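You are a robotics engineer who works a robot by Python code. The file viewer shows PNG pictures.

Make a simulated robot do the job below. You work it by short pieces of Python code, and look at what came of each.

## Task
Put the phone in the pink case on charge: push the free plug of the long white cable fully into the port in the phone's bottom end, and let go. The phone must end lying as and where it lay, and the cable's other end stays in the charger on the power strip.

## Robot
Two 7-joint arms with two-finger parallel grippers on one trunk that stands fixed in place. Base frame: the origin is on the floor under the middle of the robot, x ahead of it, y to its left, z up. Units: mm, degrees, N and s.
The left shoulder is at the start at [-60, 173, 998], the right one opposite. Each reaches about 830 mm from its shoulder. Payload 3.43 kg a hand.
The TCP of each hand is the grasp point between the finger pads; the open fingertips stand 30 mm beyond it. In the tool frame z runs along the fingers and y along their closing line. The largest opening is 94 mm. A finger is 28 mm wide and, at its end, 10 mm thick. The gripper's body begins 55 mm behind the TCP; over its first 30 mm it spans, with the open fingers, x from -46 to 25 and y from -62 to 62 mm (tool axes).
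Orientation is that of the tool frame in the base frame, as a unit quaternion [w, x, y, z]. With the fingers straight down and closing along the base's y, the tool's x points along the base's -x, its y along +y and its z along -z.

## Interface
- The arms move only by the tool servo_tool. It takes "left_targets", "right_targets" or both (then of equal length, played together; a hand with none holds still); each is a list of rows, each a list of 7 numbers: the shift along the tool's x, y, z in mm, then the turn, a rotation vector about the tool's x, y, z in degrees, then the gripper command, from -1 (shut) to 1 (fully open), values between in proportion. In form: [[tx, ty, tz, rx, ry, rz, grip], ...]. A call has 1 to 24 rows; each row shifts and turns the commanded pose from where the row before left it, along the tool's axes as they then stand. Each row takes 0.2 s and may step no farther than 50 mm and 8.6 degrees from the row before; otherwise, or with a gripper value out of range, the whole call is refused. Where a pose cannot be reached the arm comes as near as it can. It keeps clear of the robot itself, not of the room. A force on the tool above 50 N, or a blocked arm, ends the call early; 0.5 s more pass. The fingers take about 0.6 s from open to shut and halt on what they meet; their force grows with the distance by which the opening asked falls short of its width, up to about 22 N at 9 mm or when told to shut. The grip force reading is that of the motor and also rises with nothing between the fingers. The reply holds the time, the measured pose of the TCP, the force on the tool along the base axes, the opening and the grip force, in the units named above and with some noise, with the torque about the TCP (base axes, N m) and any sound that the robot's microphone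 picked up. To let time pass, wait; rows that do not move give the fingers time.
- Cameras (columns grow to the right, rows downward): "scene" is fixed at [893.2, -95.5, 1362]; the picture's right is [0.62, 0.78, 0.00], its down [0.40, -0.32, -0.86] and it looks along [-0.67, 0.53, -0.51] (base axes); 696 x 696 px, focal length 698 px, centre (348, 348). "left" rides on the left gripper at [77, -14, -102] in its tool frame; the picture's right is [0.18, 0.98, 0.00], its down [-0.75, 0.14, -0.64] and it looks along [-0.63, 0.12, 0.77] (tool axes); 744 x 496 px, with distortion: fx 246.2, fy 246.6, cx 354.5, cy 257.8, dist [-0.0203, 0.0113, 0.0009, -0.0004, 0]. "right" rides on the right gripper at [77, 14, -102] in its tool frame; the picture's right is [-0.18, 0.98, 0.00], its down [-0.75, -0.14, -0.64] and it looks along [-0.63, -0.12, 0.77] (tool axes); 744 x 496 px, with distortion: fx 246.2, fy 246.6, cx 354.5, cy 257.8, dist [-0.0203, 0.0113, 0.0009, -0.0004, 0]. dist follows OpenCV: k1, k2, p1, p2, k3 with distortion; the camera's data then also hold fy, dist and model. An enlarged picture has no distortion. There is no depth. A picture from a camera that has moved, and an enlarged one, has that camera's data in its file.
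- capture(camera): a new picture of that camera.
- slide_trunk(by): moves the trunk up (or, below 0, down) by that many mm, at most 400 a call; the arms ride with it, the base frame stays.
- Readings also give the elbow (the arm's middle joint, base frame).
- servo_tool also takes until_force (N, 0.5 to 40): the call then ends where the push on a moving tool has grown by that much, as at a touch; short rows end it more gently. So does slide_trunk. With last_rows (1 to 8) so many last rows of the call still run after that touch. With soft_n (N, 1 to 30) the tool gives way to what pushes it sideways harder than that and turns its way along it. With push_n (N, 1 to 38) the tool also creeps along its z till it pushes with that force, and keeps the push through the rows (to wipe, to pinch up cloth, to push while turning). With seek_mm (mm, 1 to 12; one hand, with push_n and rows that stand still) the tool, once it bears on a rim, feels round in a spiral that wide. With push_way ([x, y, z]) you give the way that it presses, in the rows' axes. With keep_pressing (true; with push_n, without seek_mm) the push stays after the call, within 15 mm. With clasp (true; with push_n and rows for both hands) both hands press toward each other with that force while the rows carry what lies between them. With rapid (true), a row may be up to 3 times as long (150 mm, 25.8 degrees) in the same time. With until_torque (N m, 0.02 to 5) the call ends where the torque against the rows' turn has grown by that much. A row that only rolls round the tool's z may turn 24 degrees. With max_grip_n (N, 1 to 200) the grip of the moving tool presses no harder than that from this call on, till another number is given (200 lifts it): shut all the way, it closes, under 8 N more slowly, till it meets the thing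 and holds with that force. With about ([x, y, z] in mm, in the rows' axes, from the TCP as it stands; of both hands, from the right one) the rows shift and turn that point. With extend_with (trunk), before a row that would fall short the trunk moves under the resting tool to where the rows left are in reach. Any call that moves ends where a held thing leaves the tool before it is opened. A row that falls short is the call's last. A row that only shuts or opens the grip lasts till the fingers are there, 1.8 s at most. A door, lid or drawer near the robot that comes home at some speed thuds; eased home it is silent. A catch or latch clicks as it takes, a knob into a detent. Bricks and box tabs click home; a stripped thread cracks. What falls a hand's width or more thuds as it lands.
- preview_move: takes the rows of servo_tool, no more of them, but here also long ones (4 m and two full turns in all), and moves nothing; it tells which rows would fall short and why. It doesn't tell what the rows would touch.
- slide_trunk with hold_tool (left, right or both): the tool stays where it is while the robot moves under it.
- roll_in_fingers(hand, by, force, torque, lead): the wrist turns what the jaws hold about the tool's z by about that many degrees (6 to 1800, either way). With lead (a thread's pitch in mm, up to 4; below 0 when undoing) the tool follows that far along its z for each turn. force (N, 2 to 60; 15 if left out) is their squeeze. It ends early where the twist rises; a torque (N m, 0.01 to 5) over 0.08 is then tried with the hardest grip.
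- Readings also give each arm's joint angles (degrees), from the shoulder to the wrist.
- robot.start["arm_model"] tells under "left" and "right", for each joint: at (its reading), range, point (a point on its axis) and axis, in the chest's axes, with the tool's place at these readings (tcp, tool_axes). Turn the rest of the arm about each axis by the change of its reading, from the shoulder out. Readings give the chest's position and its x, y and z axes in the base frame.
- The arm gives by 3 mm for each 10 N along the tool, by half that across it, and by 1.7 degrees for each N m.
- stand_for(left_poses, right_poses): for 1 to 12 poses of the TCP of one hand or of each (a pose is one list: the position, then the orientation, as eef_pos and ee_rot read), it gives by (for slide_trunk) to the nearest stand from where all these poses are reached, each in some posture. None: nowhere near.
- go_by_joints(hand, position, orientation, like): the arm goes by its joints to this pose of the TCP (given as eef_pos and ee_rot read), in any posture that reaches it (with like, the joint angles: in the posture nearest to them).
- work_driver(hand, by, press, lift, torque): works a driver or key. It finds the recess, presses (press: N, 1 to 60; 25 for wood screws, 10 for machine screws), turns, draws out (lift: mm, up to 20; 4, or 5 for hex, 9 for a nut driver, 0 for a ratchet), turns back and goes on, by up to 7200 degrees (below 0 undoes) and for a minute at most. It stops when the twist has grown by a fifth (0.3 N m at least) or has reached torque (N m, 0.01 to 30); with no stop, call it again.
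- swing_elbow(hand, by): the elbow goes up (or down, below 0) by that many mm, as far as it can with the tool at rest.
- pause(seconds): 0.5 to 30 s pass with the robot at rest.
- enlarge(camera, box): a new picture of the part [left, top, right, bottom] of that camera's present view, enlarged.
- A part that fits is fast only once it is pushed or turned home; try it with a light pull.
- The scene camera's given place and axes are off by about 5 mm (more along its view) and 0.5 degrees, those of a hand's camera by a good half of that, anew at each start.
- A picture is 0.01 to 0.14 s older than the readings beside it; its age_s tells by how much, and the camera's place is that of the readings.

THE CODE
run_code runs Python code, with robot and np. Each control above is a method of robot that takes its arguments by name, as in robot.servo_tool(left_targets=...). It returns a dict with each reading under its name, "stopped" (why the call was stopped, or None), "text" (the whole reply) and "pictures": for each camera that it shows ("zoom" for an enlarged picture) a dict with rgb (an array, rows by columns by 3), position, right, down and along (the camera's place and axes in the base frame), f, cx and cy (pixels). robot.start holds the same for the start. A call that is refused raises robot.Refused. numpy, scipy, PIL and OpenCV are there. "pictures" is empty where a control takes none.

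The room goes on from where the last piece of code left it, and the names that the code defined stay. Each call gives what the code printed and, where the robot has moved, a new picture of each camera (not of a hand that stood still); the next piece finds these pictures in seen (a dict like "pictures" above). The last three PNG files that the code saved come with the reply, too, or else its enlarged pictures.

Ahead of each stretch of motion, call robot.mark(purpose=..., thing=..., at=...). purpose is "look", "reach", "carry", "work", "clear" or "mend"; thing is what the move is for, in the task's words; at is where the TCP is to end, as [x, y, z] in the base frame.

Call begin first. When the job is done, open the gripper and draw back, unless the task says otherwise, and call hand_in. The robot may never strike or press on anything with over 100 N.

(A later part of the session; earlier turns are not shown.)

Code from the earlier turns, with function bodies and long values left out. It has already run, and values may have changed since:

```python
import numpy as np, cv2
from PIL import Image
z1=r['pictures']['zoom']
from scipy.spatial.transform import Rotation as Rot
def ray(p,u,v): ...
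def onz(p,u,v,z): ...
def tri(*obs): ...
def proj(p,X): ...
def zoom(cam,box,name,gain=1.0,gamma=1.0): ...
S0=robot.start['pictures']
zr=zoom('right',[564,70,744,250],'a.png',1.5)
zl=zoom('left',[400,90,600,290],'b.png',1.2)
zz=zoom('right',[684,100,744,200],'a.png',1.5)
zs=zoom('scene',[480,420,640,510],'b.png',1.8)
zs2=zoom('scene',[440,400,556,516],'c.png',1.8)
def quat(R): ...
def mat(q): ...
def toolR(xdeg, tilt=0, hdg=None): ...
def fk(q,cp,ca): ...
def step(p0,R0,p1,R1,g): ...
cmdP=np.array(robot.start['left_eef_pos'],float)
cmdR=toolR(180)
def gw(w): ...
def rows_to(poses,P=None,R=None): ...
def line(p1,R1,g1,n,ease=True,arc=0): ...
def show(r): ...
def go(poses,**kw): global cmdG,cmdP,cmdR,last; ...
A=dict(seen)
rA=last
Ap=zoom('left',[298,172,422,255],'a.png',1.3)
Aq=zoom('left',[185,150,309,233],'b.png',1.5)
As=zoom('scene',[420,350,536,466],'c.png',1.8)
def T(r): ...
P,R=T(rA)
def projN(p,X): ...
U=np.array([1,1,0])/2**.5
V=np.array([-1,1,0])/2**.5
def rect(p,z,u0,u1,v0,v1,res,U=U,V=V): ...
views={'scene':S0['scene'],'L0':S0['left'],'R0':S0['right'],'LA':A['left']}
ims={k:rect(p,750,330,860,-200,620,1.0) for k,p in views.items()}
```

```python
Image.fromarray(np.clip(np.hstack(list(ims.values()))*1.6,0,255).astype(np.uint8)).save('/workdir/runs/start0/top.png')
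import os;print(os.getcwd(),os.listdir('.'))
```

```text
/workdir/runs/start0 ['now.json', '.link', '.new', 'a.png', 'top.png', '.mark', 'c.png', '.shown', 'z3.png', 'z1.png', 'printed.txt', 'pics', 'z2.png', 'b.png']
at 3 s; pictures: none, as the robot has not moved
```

View /workdir/runs/start0/top.png

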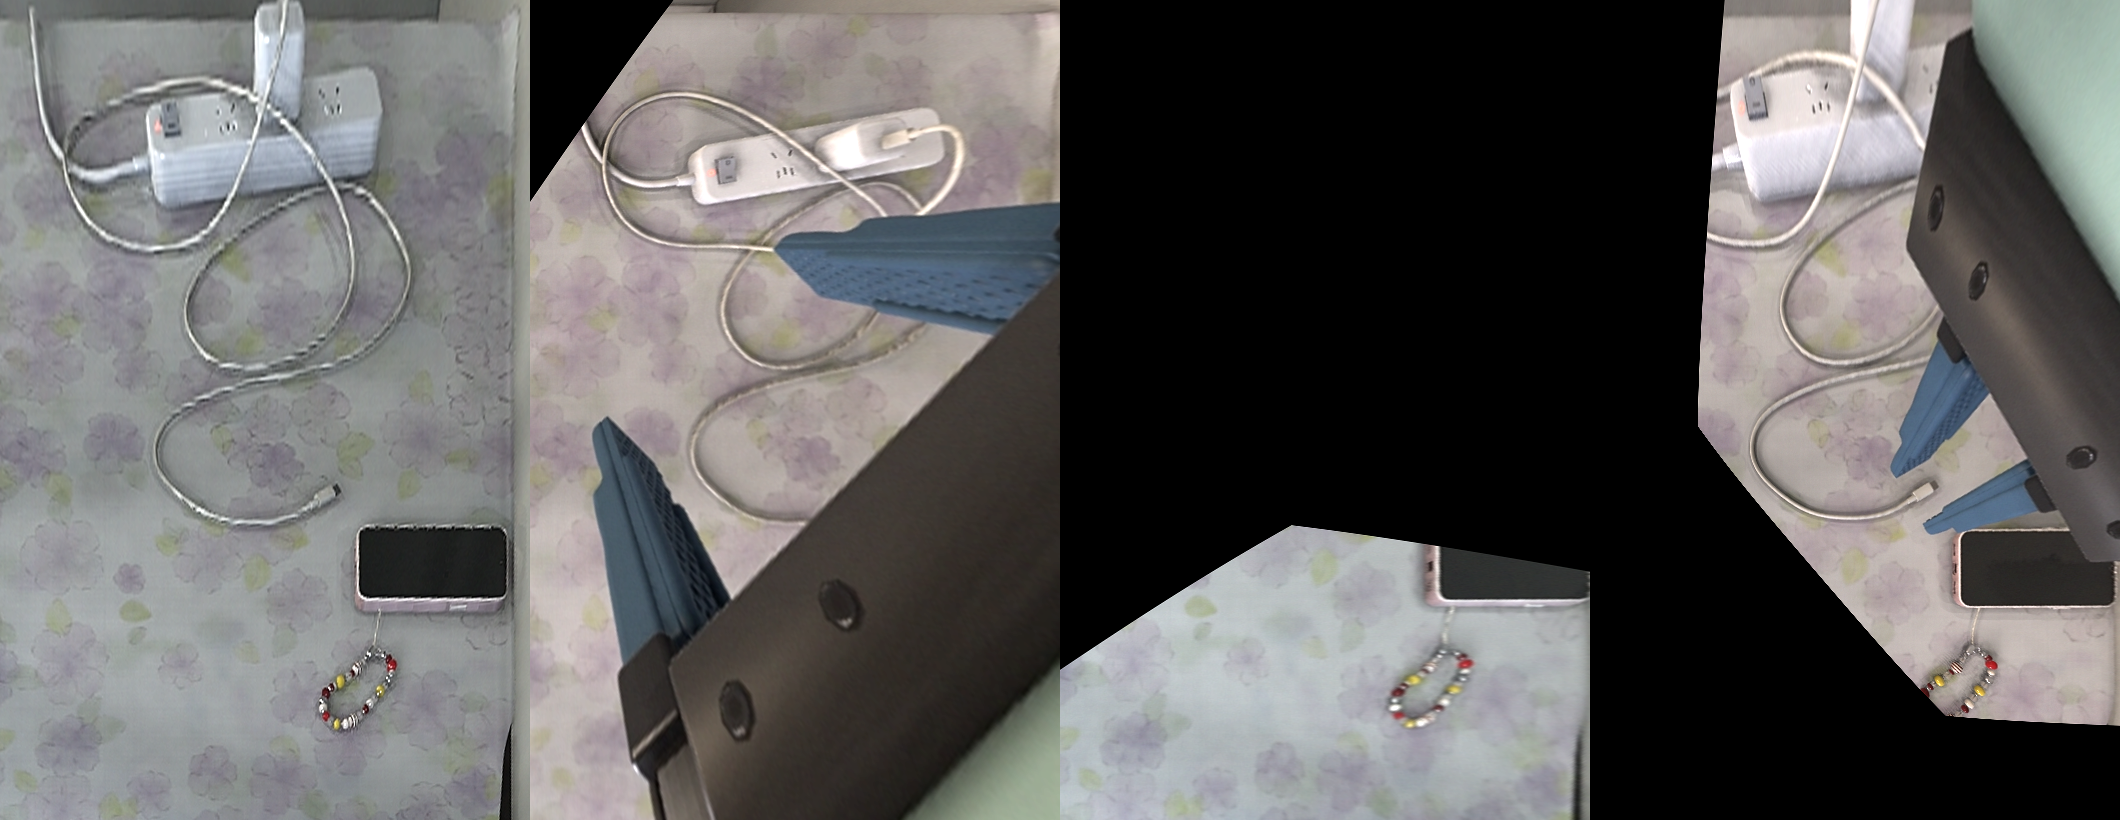

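```python
from scipy.optimize import least_squares
def feat(im):
    f=np.log(im.astype(np.float32)+10)
    f=cv2.GaussianBlur(f,(0,0),1.0)-cv2.GaussianBlur(f,(0,0),8)
    return f
def matches(pa,pb,z=750,box=(330,860,-200,620),res=1.0,h=24,s=14,stride=24,thr=0.72):
    a=rect(pa,z,*box,res);b=rect(pb,z,*box,res);fa=feat(a);fb=feat(b);out=[]
    for y in range(h+s,a.shape[0]-h-s,stride):
        for x in range(h+s,a.shape[1]-h-s,stride):
            ta=fa[y-h:y+h,x-h:x+h]; 
            if a[y-h:y+h,x-h:x+h].max(2).min()<30 or b[y-h:y+h,x-h:x+h].max(2).min()<30: continue
            if np.abs(ta).max()>0.25 or np.abs(fb[y-h:y+h,x-h:x+h]).max()>0.25: continue
            m=cv2.matchTemplate(fb[y-h-s:y+h+s,x-h-s:x+h+s],ta,cv2.TM_CCOEFF_NORMED)
            _,mx,_,(j,i)=cv2.minMaxLoc(m)
            if mx<thr or i in(0,2*s) or j in (0,2*s): continue
            dx=j-s+0.5*(m[i,j-1]-m[i,j+1])/(m[i,j-1]-2*m[i,j]+m[i,j+1]);dy=i-s+0.5*(m[i-1,j]-m[i+1,j])/(m[i-1,j]-2*m[i,j]+m[i+1,j])
            Xa=(box[0]+x*res)*U+(box[3]-y*res)*V+[0,0,z];Xb=Xa+dx*res*U-dy*res*V
            out.append((proj(pa,Xa),proj(pb,Xb),Xa,Xb-Xa))
    return out
MM={}
for a,b in [('scene','L0'),('scene','R0'),('scene','LA'),('L0','LA'),('R0','LA')]:
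    m=matches(views[a],views[b],h=18,stride=18,thr=0.65);MM[a,b]=m
    print(a,b,len(m),np.median([x[3] for x in m],0) if m else None,np.std([x[3] for x in m],0) if m else None)
```

```text
scene L0 173 [-0.06  8.36  0.  ] [1.68 1.1  0.  ]
scene R0 190 [1.82 7.98 0.  ] [1.05 1.71 0.  ]
scene LA 74 [-0.14  9.22  0.  ] [0.7  1.03 0.  ]
L0 LA 47 [0.6  0.67 0.  ] [1.34 0.89 0.  ]
R0 LA 18 [-2.79  0.15  0.  ] [1.06 0.69 0.  ]
at 3 s; pictures: none, as the robot has not moved
```

```python
def corr(p,c):
    B=np.c_[p['right'],p['down'],p['along']]; q=dict(p)
    q['position']=np.array(p['position'],float)+B@c[:3]
    B2=B@Rot.from_rotvec(np.radians(c[3:6])).as_matrix()
    q['right'],q['down'],q['along']=B2.T; return q
def onzN(p,uv,z):
    uv=np.array(uv,float)
    if p.get('dist') is not None and np.any(p['dist']):
        K=np.array([[p['f'],0,p['cx']],[0,p.get('fy',p['f']),p['cy']],[0,0,1.]])
        xy=cv2.undistortPoints(uv[:,None],K,np.array(p['dist'],float))[:,0]
    else: xy=(uv-[p['cx'],p['cy']])/p['f']
    d=xy[:,:1]*p['right']+xy[:,1:]*p['down']+p['along']
    return p['position']+d*((z-p['position'][2])/d[:,2:])
cam_of={'scene':0,'L0':1,'LA':1,'R0':2}
PA,RA=T(rA)
fix=[(1,Ap,PA+RA@[14,18.5,30],(556,210)),(1,Ap,PA+RA@[-14,18.5,30],(488,437)),(1,Ap,PA+RA@[14,-18.5,30],(181,146)),(0,As,PA+RA@[14,18.5,30],(178,287))]
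def resid(x):
    C=x[:18].reshape(3,6);z=x[18];out=[]
    for (a,b),m in MM.items():
        if not m: continue
        Xa=onzN(corr(views[a],C[cam_of[a]]),[k[0] for k in m],z);Xb=onzN(corr(views[b],C[cam_of[b]]),[k[1] for k in m],z)
        out.append((Xa-Xb)[:,:2].ravel()/1.5)
    for ci,p,X,uv in fix: out.append((proj(corr(p,C[ci]),X)-uv)/(5 if ci else 3))
    out.append(C[0]/[5,5,8,.5,.5,.5]);out.append(C[1]/[2.5,2.5,3,.3,.3,.3]);out.append(C[2]/[2.5,2.5,3,.3,.3,.3])
    return np.concatenate(out)
sol=least_squares(resid,np.r_[np.zeros(18),750],loss='soft_l1');C=sol.x[:18].reshape(3,6);ZT=sol.x[18]
print(C,ZT,np.median(np.abs(sol.fun))*1.5,sol.fun[-26:-18])
cAp=corr(Ap,C[1]);cAq=corr(Aq,C[1]);cAs=corr(As,C[0])
print('tip',tri((cAp,339,373),(cAs,392,431)))
print('relief end',tri((cAp,377,170),(cAs,273,465)))
print('port',tri((cAq,452,248),(corr(zs2,C[0]),364,352)))
im=np.hstack([rect(cAp,ZT+3,630,690,100,160,0.1),np.clip(rect(cAs,ZT+3,630,690,100,160,0.1)*1.3,0,255).astype(np.uint8)])
Image.fromarray(im).save('a.png')
```

```text
[[ 0.94 -2.71  1.66  0.05  0.22  0.01]
 [ 0.58 -0.94 -2.62  0.05 -0.06  0.36]
 [ 2.37 -4.44 -0.49  0.07 -0.29  0.18]] 749.8689808613017 0.18234870956197824 [-0.33 -0.22 -0.38 -1.26  0.83  0.28 -1.76 -2.3 ]
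tip (array([380.28, 572.95, 751.39]), [0.12765068867419235, 0.12765068867422433])
relief end (array([372.41, 539.31, 752.29]), [0.0378287896166073, 0.0378287896167743])
port (array([451.28, 523.41, 754.69]), [0.09170356269928458, 0.09170356269947431])
at 3 s; pictures: a.png
```

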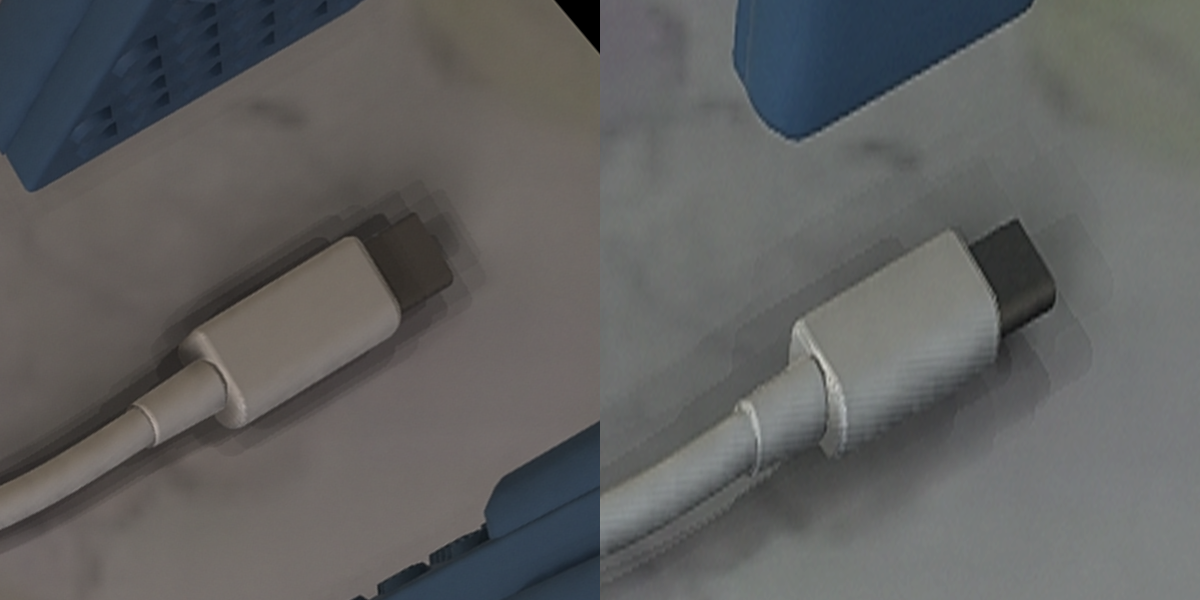

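```python
off=np.array([0.8,1.5,-0.6])
G=np.array([374.45,546.1,786.0])
robot.mark(purpose='reach',thing='free plug of the long white cable',at=[374.5,546.1,780.5])
poses=line(G+off,toolR(256.7),gw(26),6)
r=go(poses); rB=r
Bp=zoom('left',[298,172,422,255],'a.png',1.3)
Bq=zoom('left',[150,150,274,233],'b.png',1.5)
Bs=zoom('scene',[420,380,536,496],'c.png',1.8)
```

```text
t 4.9 stopped None pos [375.0, 546.2, 785.5] cmd [375.25 547.6  785.4 ] xdeg 256.60 z [-0.14  0.18] F [-0.7, 0.2, 0.6] M [0.02, -0.02, 0.01] w 26.2 gf 0.1
   q [35.0, 43.0, -4.7, 59.8, -8.5, 58.5, 40.5] chest [-89.9, 0.7, 1002.4]
at 5 s; pictures: scene, left, a.png, b.png, c.png
```

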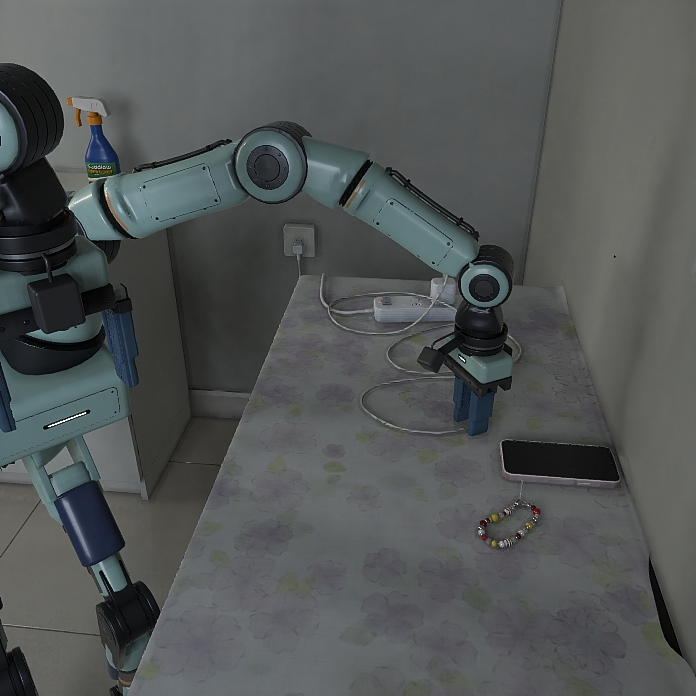

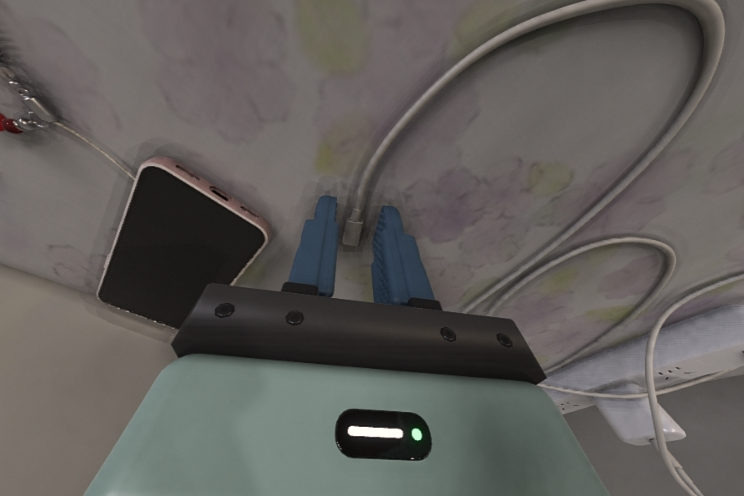

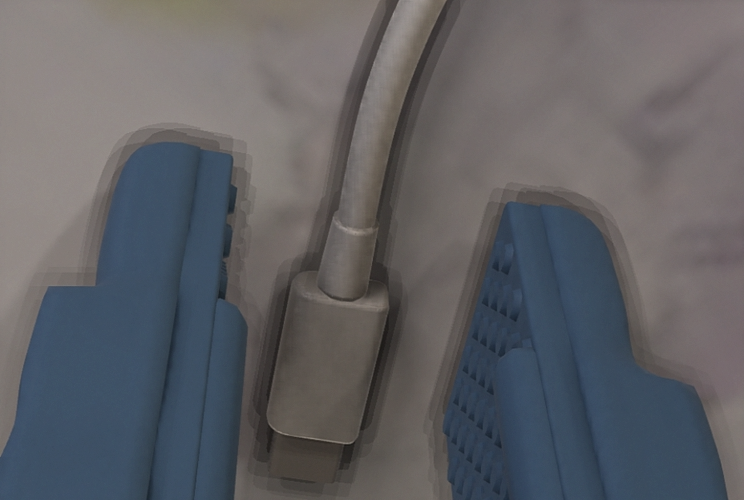

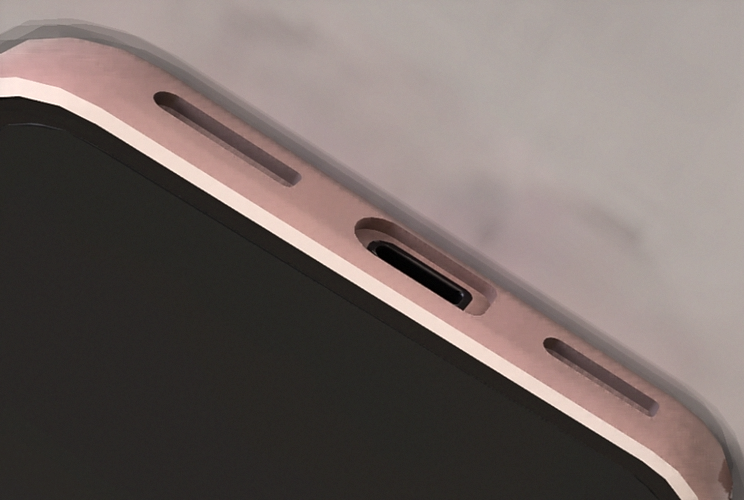

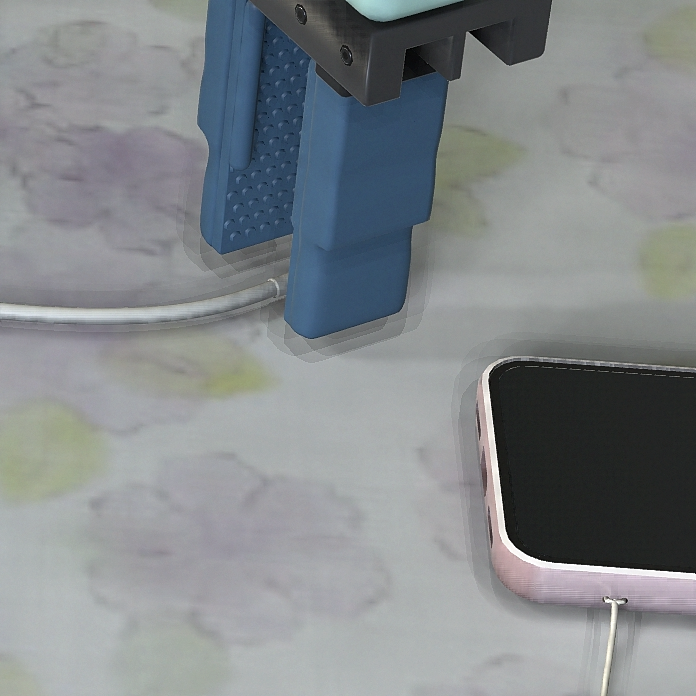

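```python
def rectP(p,O,e1,e2,a0,a1,b0,b1,res,gain=1.0,grid=None):
    aa,bb=np.meshgrid(np.arange(a0,a1,res),np.arange(b1,b0,-res))
    X=np.array(O)+aa.reshape(-1,1)*e1+bb.reshape(-1,1)*e2
    m=projN(p,X).reshape(*aa.shape,2).astype(np.float32)
    im=np.clip(cv2.remap(p['rgb'],m[...,0],m[...,1],cv2.INTER_CUBIC)*gain,0,255).astype(np.uint8).copy()
    if grid:
        for a in np.arange(np.ceil(a0/grid)*grid,a1,grid):
            x=int(round((a-a0)/res));cv2.line(im,(x,0),(x,12),(255,255,0),1);cv2.putText(im,'%g'%a,(x+2,22),0,0.4,(255,255,0),1)
        for b in np.arange(np.ceil(b0/grid)*grid,b1,grid):
            y=int(round((b1-b)/res));cv2.line(im,(0,y),(12,y),(255,255,0),1);cv2.putText(im,'%g'%b,(14,y+4),0,0.4,(255,255,0),1)
    return im
PB,RB=T(rB);cBp=corr(Bp,C[1]);cBq=corr(Bq,C[1])
O=np.r_[PB[:2],ZT+2.7]
im=np.hstack([rectP(p,O,-RB[:,0],RB[:,1],-20,32,-20,20,0.08,1.8,5) for p in (cBp,cAp)])
Image.fromarray(im).save('a.png')
for n,a,b in [('spk1 end',(269,131),(154,99)),('cut L',(405,222),(355,231)),('spk2 L',(535,306),(543,344)),('spk2 R',(617,352),(660,407)),('port R',(481,274),(466,300))]:
    X,e=tri((cAq,*a),(cBq,*b));print(n,X,X@U,X@V,e)
Z=np.array([0,0,1.])
im=np.vstack([rectP(p,U*689.2,-V,Z,-85,-15,745,765,0.06,1.6,5) for p in (cBq,cAq)])
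Image.fromarray(im).save('b.png')
```

```text
spk1 end [472.37 508.73 748.89] 693.7452324942353 25.708648082443123 [0.4410587333716917, 0.4410587333713353]
cut L [458.54 521.96 750.04] 693.3139069285819 44.84340951354647 [0.5642026518610892, 0.5642026518610573]
spk2 L [445.06 535.91 748.93] 693.6504011437396 64.24031331172759 [0.45555074814830215, 0.4555507481480983]
spk2 R [435.78 544.79 747.56] 693.3681779164419 77.08449108433854 [0.5628501190781858, 0.5628501190780424]
port R [451.08 530.46 749.07] 694.0511637889794 56.12677640149085 [0.43495657801779136, 0.4349565780179513]
at 5 s; pictures: a.png, b.png
```

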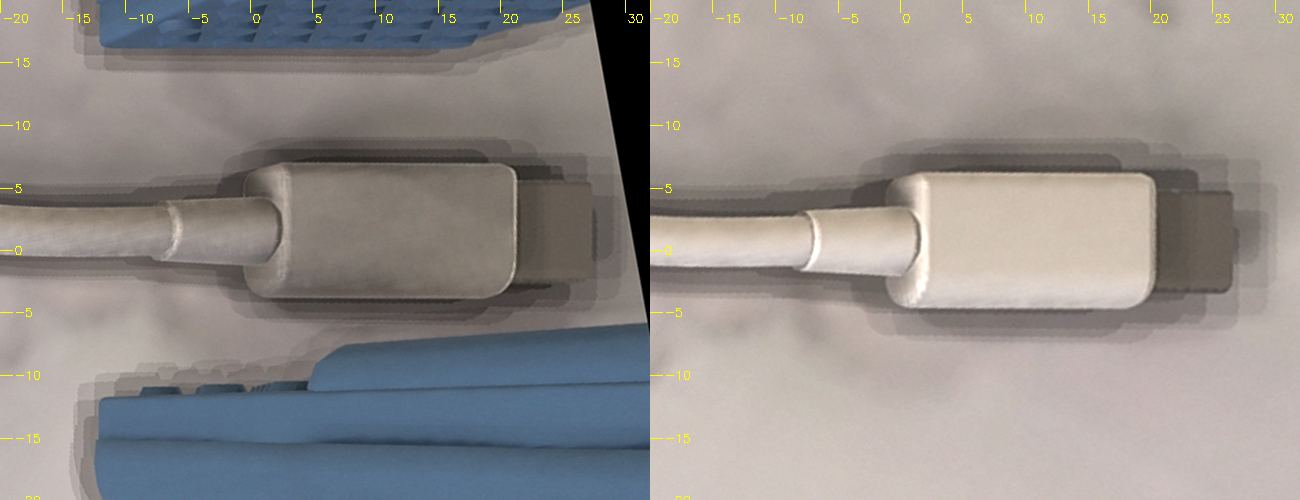

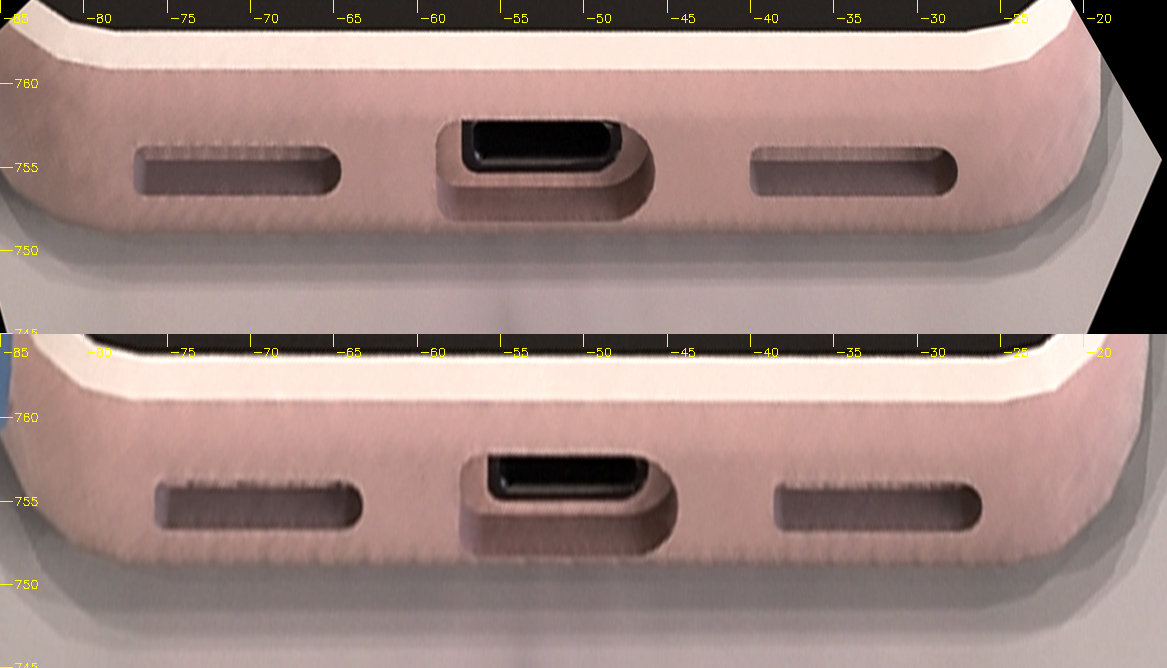

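```python
def rel(p,r):
    P,R=T(r);return R.T@(p['position']-P),np.round(R.T@p['right'],4).tolist(),np.round(R.T@p['along'],4).tolist()
print(rel(S0['left'],robot.start));print(rel(zl,robot.start))
print(rel(A['left'],rA));print(rel(Ap,rA));print(rel(Aq,rA))
print(rel(seen['left'],rB));print(rel(Bp,rB));print(rel(Bq,rB))
for i in range(4):
    r=robot.capture(camera='left');print(r.keys() if i==0 else '',r['pictures']['left']['position'],r.get('left_eef_pos'),r.get('left_ee_rot'))
```

```text
(array([  77.  ,  -14.6 , -102.13]), [0.1831, 0.9831, 0.0018], [-0.6312, 0.1162, 0.7669])
(array([  77.  ,  -14.6 , -102.13]), [0.1831, 0.9831, 0.0018], [-0.6312, 0.1162, 0.7669])
(array([  77.31,  -15.84, -100.74]), [0.1852, 0.9827, 0.0012], [-0.6319, 0.1183, 0.7659])
(array([  77.31,  -15.84, -100.74]), [0.1852, 0.9827, 0.0012], [-0.6319, 0.1183, 0.7659])
(array([  77.31,  -15.84, -100.74]), [0.1852, 0.9827, 0.0012], [-0.6319, 0.1183, 0.7659])
(array([  76.48,  -14.15, -101.13]), [0.1853, 0.9826, -0.0011], [-0.6293, 0.1196, 0.7678])
(array([  76.48,  -14.15, -101.13]), [0.1853, 0.9826, -0.0011], [-0.6293, 0.1196, 0.7678])
(array([  76.48,  -14.15, -101.13]), [0.1853, 0.9826, -0.0011], [-0.6293, 0.1196, 0.7678])
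dict_keys(['stopped', 'text', 'taken', 'pictures']) [371.3 468.2 886.4] None None
 [371.3 468.2 886.4] None None
 [371.3 468.2 886.4] None None
 [371.3 468.2 886.4] None None
at 5 s; pictures: none, as the robot has not moved
```

```python
d=-cmdR[:,0]
p=cmdP-0.7*d
poses=[(p+[0,0,-2],cmdR,gw(22)),(p+[0,0,-3.5],cmdR,gw(20))]+[(p+[0,0,-3.5-0.4*i],cmdR,gw(20)) for i in range(1,13)]
robot.mark(purpose='reach',thing='free plug of the long white cable',at=[374.5,545.5,780])
r=go(poses,until_force=2.5);print(r['text'])
```

```text
t 7.1 stopped stopped in row 8 (left hand): the force on the tool changed by as much as was asked; the commanded pose now lies on the row's line, as far along as the tool got pos [376.4, 546.3, 781.8] cmd [375.09 546.92 777.1 ] xdeg 256.60 z [-0.14  0.18] F [0.1, 0.5, 0.8] M [0.0, -0.01, -0.05] w 20.1 gf 0.1
   q [35.1, 43.6, -4.7, 59.3, -8.5, 58.3, 40.5] chest [-90.0, 0.6, 1002.4]
time_s: 7.1
left_eef_pos: [376.4, 546.3, 781.8]
left_ee_rot: [0.0, -0.62, 0.785, 0.002]
left_contact_force: [0.1, 0.5, 0.8]
left_moment: [0.0, -0.01, -0.05]
left_width: 20.1
left_grip_force: 0.1
left_joint angles: [35.1, 43.6, -4.7, 59.3, -8.5, 58.3, 40.5]
left_elbow: [161.2, 378.7, 1111.2]
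right_eef_pos: [362.6, 26.6, 1045.5]
right_ee_rot: [0.0, 0.0, 1.0, 0.0]
right_contact_force: [0.0, -0.1, 0.7]
right_moment: [0.01, -0.03, -0.01]
right_width: 93.7
right_grip_force: 0.0
right_joint angles: [-28.6, 29.0, 14.3, 76.1, -27.6, 83.7, 45.1]
right_elbow: [137.2, -171.9, 1255.2]
left joints allow a turn about the tool's z of: [230.0, -150.0]
trunk travel left (down, up): [-275.0, 60.0]
chest position: [-90.0, 0.6, 1002.4]
chest axes: [[0.9891, 0.0, -0.1471], [0.0, 1.0, 0.0001], [0.1471, -0.0001, 0.9891]]
stopped in row 8 (left hand): the force on the tool changed by as much as was asked; the commanded pose now lies on the row's line, as far along as the tool got
at 7 s; pictures: scene, left
```

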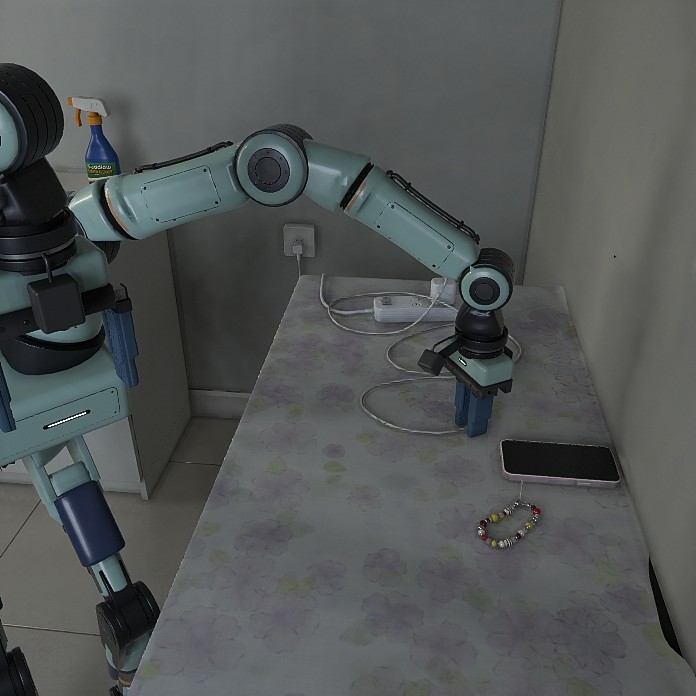

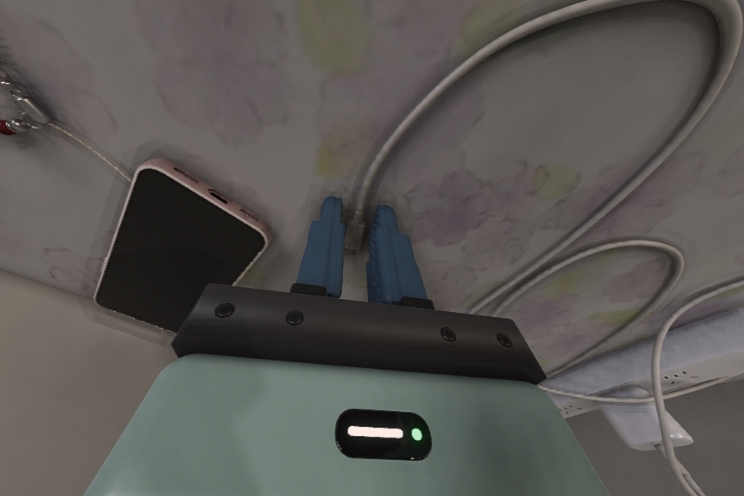

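```python
rC=last
cmdP=np.array([375.09,546.92,781.7])
Cp=zoom('left',[298,185,422,268],'a.png',1.8)
Cs=zoom('scene',[420,380,536,496],'b.png',1.8)
print(rel(Cp,rC))
PC,RC=T(rC)
for r_,p_ in ((rA,As),(rB,Bs),(rC,Cs)):
    P_,R_=T(r_);w=r_['left_width']/2+0.4
    print(proj(corr(p_,C[0]),P_+R_@[14,w,30]))
```

```text
(array([  77.78,  -12.61, -101.73]), [0.185, 0.9827, -0.0002], [-0.6302, 0.1186, 0.7673])
[172.71 280.11]
[221.18 252.24]
[231.42 274.22]
at 7 s; pictures: a.png, b.png
```

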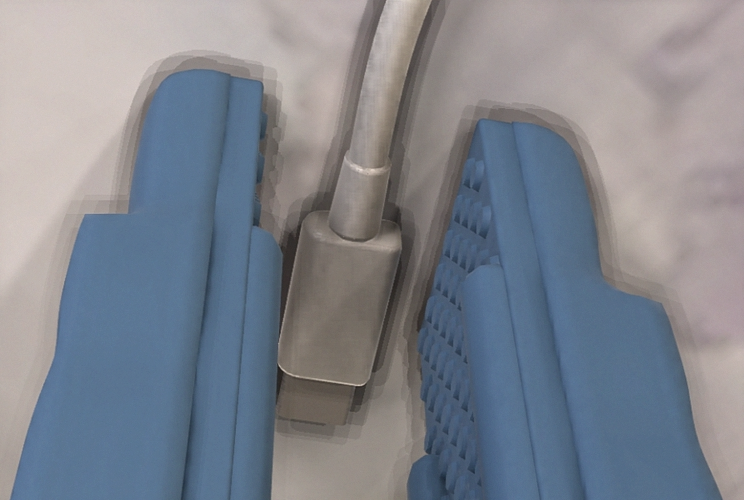

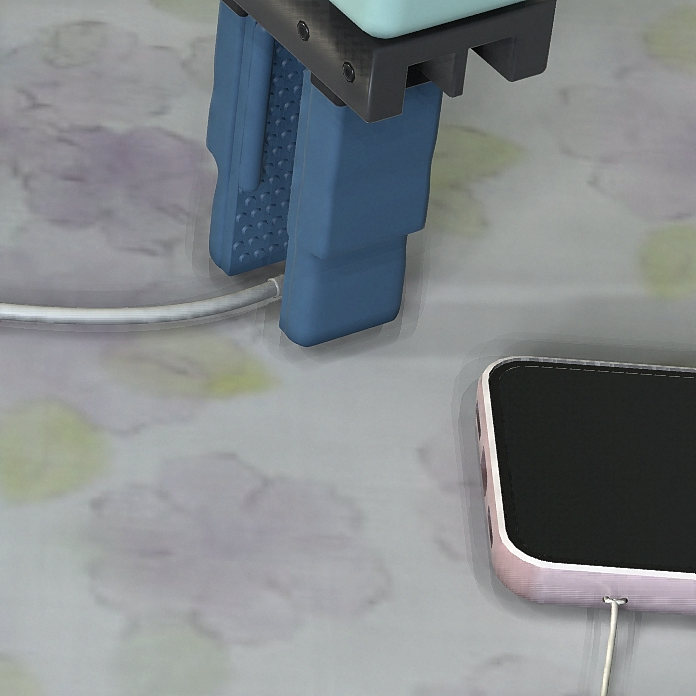

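```python
Cf=seen['left']
print(Bp['position'],Cp['position'],rB['left_eef_pos'],rC['left_eef_pos'])
cCp=corr(Cp,C[1])
im=np.hstack([rectP(p,O,-RB[:,0],RB[:,1],-20,32,-20,20,0.08,2.2,5) for p in (cBp,cCp)])
Image.fromarray(im).save('a.png')
print(os.listdir('pics'))
for nm,p in (('A',A['left']),('C',Cf)):
    m=matches(corr(S0['scene'],C[0]),corr(p,C[1]),z=ZT,box=(450,800,-50,300),h=18,s=6,stride=14,thr=0.65)
    print(nm,len(m),np.median([x[3] for x in m],0),np.std([x[3] for x in m],0))
m=matches(corr(A['left'],C[1]),corr(Cf,C[1]),z=ZT,box=(450,800,-50,300),res=0.5,h=24,s=8,stride=20,thr=0.65)
print(len(m),np.median([x[3] for x in m],0),np.std([x[3] for x in m],0))
```

```text
[371.3 468.2 886.4] [370.9 467.4 883.3] [375.0, 546.2, 785.5] [376.4, 546.3, 781.8]
['011_zoom.png', '001_scene.png', '065_left.png', '053_scene.png', '001_right.png', '056_right.png', '025_left.png', '007_zoom.json', '070_left.json', '012_zoom.json', '070_left.png', '068_left.json', '056_right.json', '004_zoom.png', '013_zoom.json', '057_zoom.png', '008_zoom.png', '000_scene.png', '003_zoom.json', '039_right.json', '005_zoom.png', '053_scene.json', '039_scene.png', '000_left.json', '070_right.json', '071_zoom.json', '001_right.json', '000_left.png', '056_scene.png', '071_zoom.png', '039_right.png', '002_zoom.json', '062_zoom.png', '000_scene.json', '039_left.json', '065_left.json', '067_left.png', '012_zoom.png', '025_scene.json', '039_scene.json', '061_zoom.png', '011_zoom.json', '007_zoom.png', '053_right.png', '062_zoom.json', '010_zoom.json', '039_left.png', '008_zoom.json', '009_zoom.png', '063_zoom.json', '000_right.png', '025_left.json', '064_right.png', '053_left.png', '068_left.png', '057_zoom.json', '001_left.png', '058_zoom.json', '059_zoom.png', '070_scene.json', '063_zoom.png', '070_scene.png',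 '053_left.json', '053_right.json', '001_left.json', '064_left.png', '064_scene.json', '025_scene.png', '059_zoom.json', '066_left.json', '056_left.json', '072_zoom.json', '064_left.json', '025_right.json', '006_zoom.json', '066_left.png', '006_zoom.png', '064_right.json', '004_zoom.json', '064_scene.png', '058_zoom.png', '061_zoom.json', '010_zoom.png', '013_zoom.png', '056_scene.json', '070_right.png', '003_zoom.png', '072_zoom.png', '009_zoom.json', '056_left.png', '002_zoom.png', '067_left.json', '005_zoom.json', '001_scene.json', '025_right.png', '000_right.json']
A 78 [ 0.13 -0.1   0.  ] [0.35 0.55 0.  ]
C 48 [-1.72  0.76  0.  ] [0.56 0.53 0.  ]
161 [-1.76  0.89  0.  ] [0.27 0.27 0.  ]
at 7 s; pictures: a.png
```

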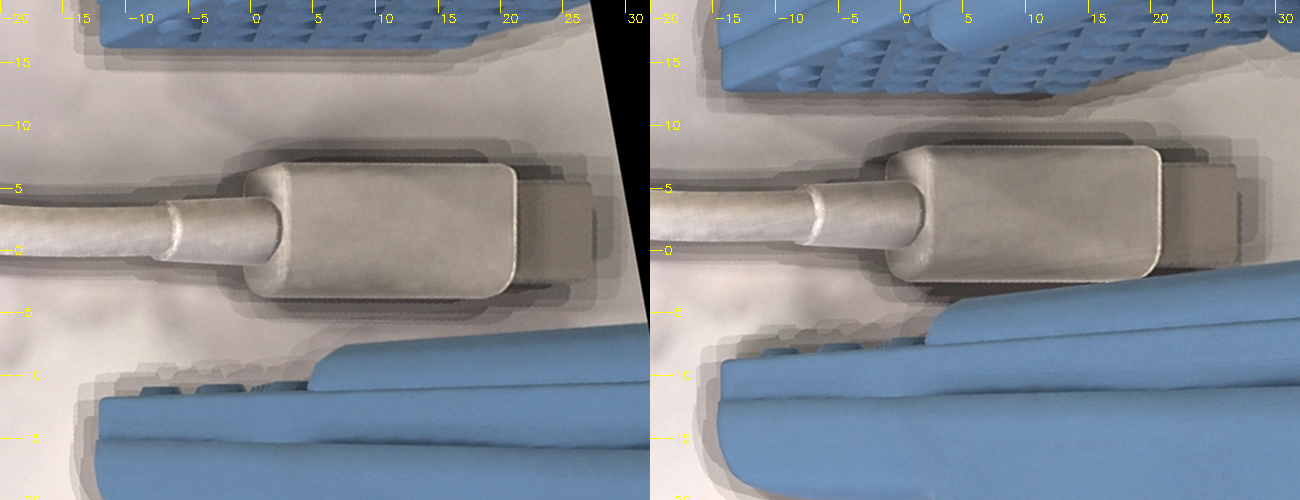

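```python
Bf=dict(Cf);Bf['rgb']=np.array(Image.open('pics/064_left.png').convert('RGB'))
rt=np.array([0.1845,0.9828,0.]);al=np.array([-0.6306,0.1184,0.7670]);al/=np.linalg.norm(al);rt-=al*(rt@al);rt/=np.linalg.norm(rt);dn=np.cross(al,rt)
def hcam(p,r,c=np.zeros(6)):
    P,R=T(r) if isinstance(r,dict) else r
    q=dict(p);q['position']=P+R@[77,-14,-102];q['right']=R@rt;q['down']=R@dn;q['along']=R@al
    return corr(q,c)
HV={'L0':(S0['left'],robot.start),'A':(A['left'],rA),'B':(Bf,rB),'C':(Cf,rC)}
def view(k,Cc): return corr(S0['scene'],Cc[0]) if k=='scene' else hcam(*HV[k],Cc[1])
M2={}
for a,b in [('scene','L0'),('scene','A'),('scene','B'),('scene','C'),('L0','A'),('A','B'),('A','C'),('B','C')]:
    fine=a in 'AB'
    m=matches(view(a,C),view(b,C),z=ZT,box=(450,800,-80,350) if fine else (330,860,-200,620),res=0.5 if fine else 1,h=24 if fine else 18,s=8,stride=24 if fine else 18,thr=0.7)
    M2[a,b]=m;print(a,b,len(m),np.median([x[3] for x in m],0),np.std([x[3] for x in m],0))
```

```text
scene L0 180 [-0.37  1.57  0.  ] [0.49 0.54 0.  ]
scene A 84 [-2.35  1.09  0.  ] [1.4  0.52 0.  ]
scene B 41 [-0.66  1.16  0.  ] [0.37 0.28 0.  ]
scene C 42 [-0.31  1.46  0.  ] [0.51 0.37 0.  ]
L0 A 41 [-2.59 -0.28  0.  ] [1.07 0.6  0.  ]
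A B 138 [1.7 0.2 0. ] [0.82 0.45 0.  ]
A C 129 [2.07 0.43 0.  ] [0.51 0.45 0.  ]
B C 153 [0.35 0.23 0.  ] [0.53 0.23 0.  ]
at 7 s; pictures: none, as the robot has not moved
```

```python
keys=['L0','A','B','C']
def perturb(r,e):
    P,R=T(r);return P+e[:3],Rot.from_rotvec(np.radians(e[3:])).as_matrix()@R
fixo=[('A',Ap,[14,18.5,30],(556,210),1),('A',Ap,[-14,18.5,30],(488,437),1),('A',Ap,[14,-18.5,30],(181,146),1),('B',Bp,[14,13.5,30],(507,203),1),('B',Bp,[14,-13.5,30],(232,153),1),('B',Bp,[-14,13.5,30],(444,430),1),
 ('C',Cp,[14,10.45,30],(478,120),1),('C',Cp,[14,-10.45,30],(262,80),1),
 ('A',As,[14,18.5,30],(178,287),0),('B',Bs,[14,13.5,30],(220,253),0),('C',Cs,[14,10.45,30],(231,276),0)]
def resid2(x):
    Cc=x[:12].reshape(2,6);z=x[12];E=dict(zip(keys,x[13:].reshape(-1,6)));out=[]
    PR={k:perturb(HV[k][1],E[k]) for k in keys}
    vw={k:hcam(HV[k][0],PR[k],Cc[1]) for k in keys};vw['scene']=corr(S0['scene'],Cc[0])
    for (a,b),m in M2.items():
        Xa=onzN(vw[a],[k[0] for k in m],z);Xb=onzN(vw[b],[k[1] for k in m],z)
        out.append((Xa-Xb)[:,:2].ravel()/(0.4 if a in 'AB' else 0.8))
    for k,p,X,uv,h in fixo:
        P,R=PR[k];cam=hcam(p,PR[k],Cc[1]) if h else corr(p,Cc[0])
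        out.append((proj(cam,P+R@np.array(X))-uv)/(3 if h else 1.5))
    out.append(Cc[0]/[5,5,8,.5,.5,.5]);out.append(Cc[1]/[2.5,2.5,3,.3,.3,.3])
    for k in keys: out.append(E[k]/[.5,.5,.5,.1,.1,.1])
    return np.concatenate(out)
sol=least_squares(resid2,np.r_[C[0],C[1],750,np.zeros(24)],loss='soft_l1')
C2=sol.x[:12].reshape(2,6);ZT2=sol.x[12];E=dict(zip(keys,sol.x[13:].reshape(-1,6)))
print(C2,ZT2,E,np.median(np.abs(sol.fun)),sol.fun[-58:-36])
```

```text
[[ 2.24 -1.39  2.    0.14  0.14 -0.03]
 [-0.84 -1.79 -4.17 -0.02 -0.09  0.33]] 750.9756339186123 {'L0': array([ 1.02, -0.05,  0.02, -0.03, -0.07,  0.05]), 'A': array([ 0.58,  0.57, -0.79,  0.01,  0.01, -0.03]), 'B': array([-0.57, -0.11,  0.26, -0.04,  0.08, -0.01]), 'C': array([-1.1 , -0.27,  0.17,  0.02, -0.  , -0.05])} 0.18946534351073296 [-2.7  -0.22 -2.21 -2.88  0.96  1.01 -2.35 -0.54  0.78  1.47 -1.9  -2.66
 -2.4  -0.5   1.02  1.47 -1.23 -1.11 -0.46 -0.11 -2.24 -1.03]
at 7 s; pictures: none, as the robot has not moved
```

```python
I=(np.zeros(3),np.eye(3))
def tcam(p): return hcam(p,I,C2[1])
tc=tcam(Cp)
for n,uv,z in [('finger+ rear',(478,120),30),('finger- rear',(262,80),30),('finger+ front',(418,345),30),('body front top',(322,383),25.2),('body rear top',(352,241),25.2),('tip top',(311,424),26.6),('bodyL',(289,300),27.8),('bodyR',(388,300),27.8)]:
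    print(n,onz(tc,*uv,z))
```

```text
finger+ rear [13.97 11.2  30.  ]
finger- rear [ 14.41 -10.82  30.  ]
finger+ front [-14.52  11.24  30.  ]
body front top [-18.11   0.9   25.2 ]
body rear top [ 0.66  0.76 25.2 ]
tip top [-25.28   0.86  26.6 ]
bodyL [-9.54 -4.24 27.8 ]
bodyR [-7.63  6.31 27.8 ]
at 7 s; pictures: none, as the robot has not moved
```

```python
p=cmdP+cmdR@np.array([1.2,0.6,-0.1])
robot.mark(purpose='reach',thing='free plug of the long white cable',at=[375.5,545.3,781.8])
poses=[(p,cmdR,gw(16)),(p,cmdR,gw(12)),(p,cmdR,gw(7)),(p,cmdR,-1),(p,cmdR,-1),(p,cmdR,-1)]
r=go(poses);rD=r
Dp=zoom('left',[298,185,422,268],'a.png',1.8)
Ds=zoom('scene',[420,380,536,496],'b.png',1.8)
```

```text
t 8.5 stopped None pos [375.3, 545.7, 782.3] cmd [374.23 545.89 781.8 ] xdeg 256.60 z [-0.14  0.18] F [0.0, -0.5, -0.3] M [-0.02, -0.03, -0.01] w 9.4 gf 22.2
   q [35.0, 43.4, -4.7, 59.8, -8.5, 58.0, 40.6] chest [-89.9, 0.7, 1002.4]
at 9 s; pictures: scene, left, a.png, b.png
```

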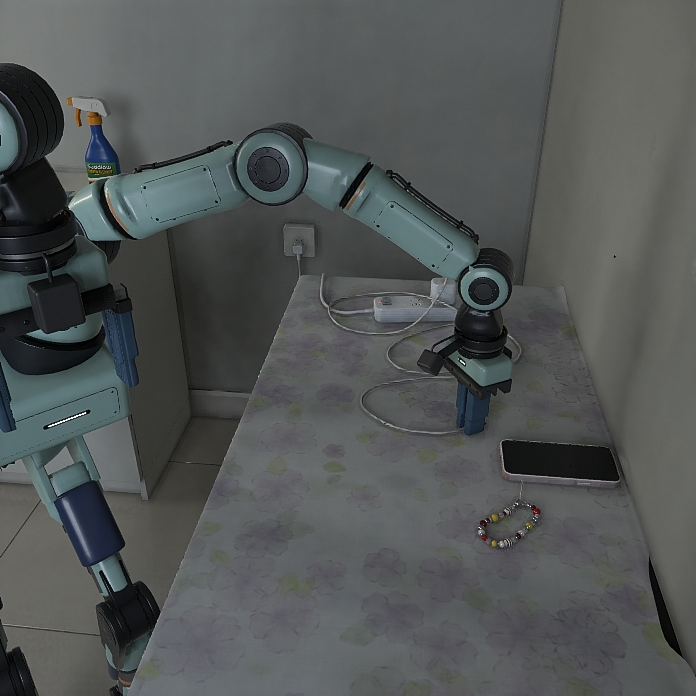

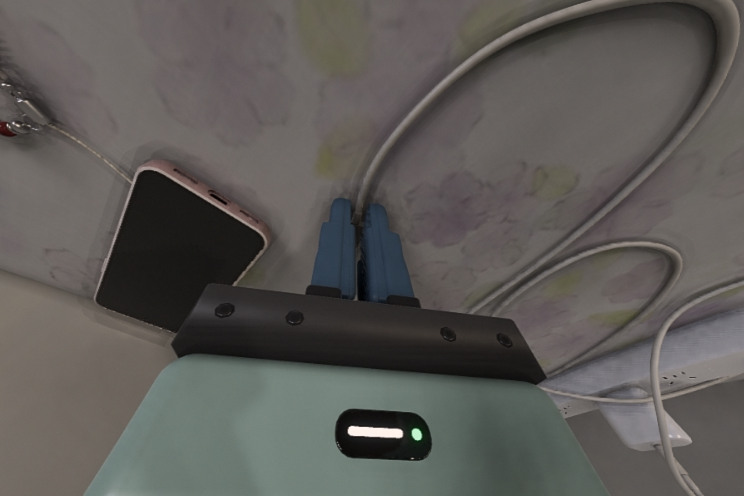

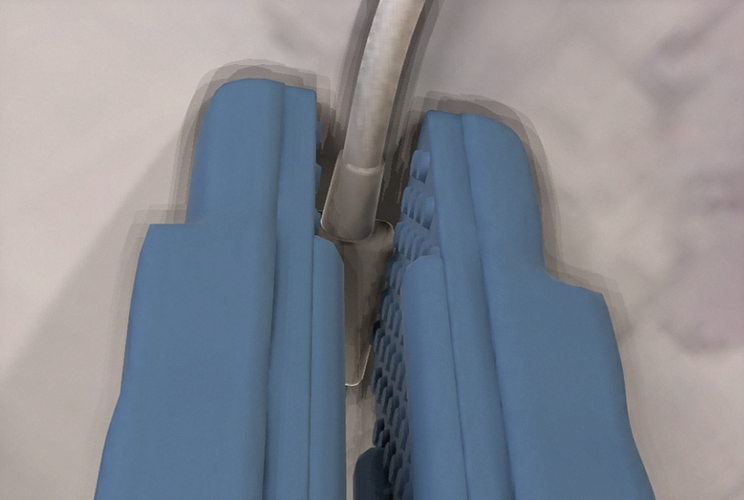

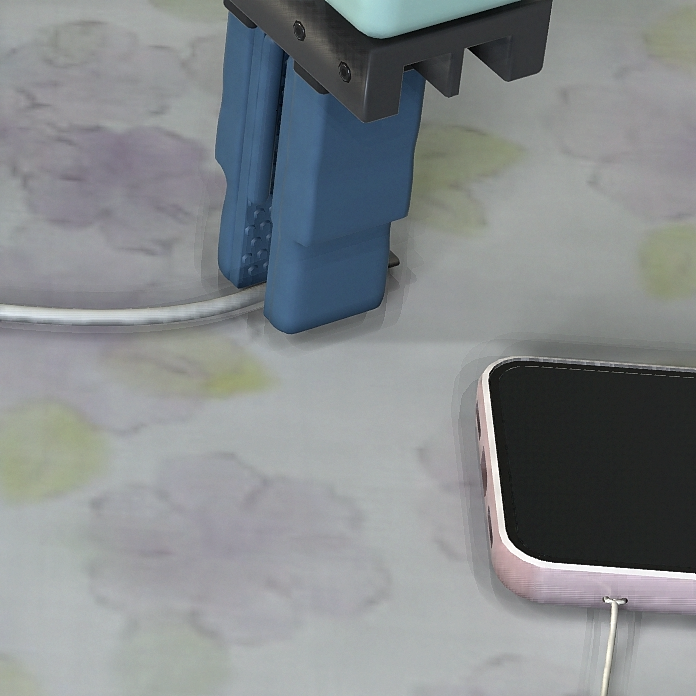

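```python
Dq=zoom('left',[150,150,274,233],'c.png',1.5)
Df=seen['left']
def hv(p,k): return hcam(p,perturb(HV[k][1],E[k]),C2[1])
sZ=corr(zs2,C2[0])
print('port',tri((hv(Bq,'B'),426,266),(sZ,364,352)),tri((hv(Aq,'A'),452,248),(sZ,364,352)))
ims=[rect(p,ZT2+10.5,675,860,0,105,0.2) for p in (hv(Bf,'B'),hv(A['left'],'A'),corr(zs,C2[0]))]
Image.fromarray(np.clip(np.vstack(ims)*1.6,0,255).astype(np.uint8)).save('a.png')
im=np.vstack([rectP(p,U*689.2,-V,Z,-85,-15,745,765,0.06,1.6,5) for p in (hv(Bq,'B'),hv(Aq,'A'),hcam(Dq,rD,C2[1]))])
Image.fromarray(im).save('b.png')
```

```text
port (array([451.54, 522.78, 755.92]), [0.026592083194027474, 0.026592083194069034]) (array([451.45, 522.9 , 755.79]), [0.016513141706017465, 0.01651314170633634])
at 9 s; pictures: c.png, a.png, b.png
```

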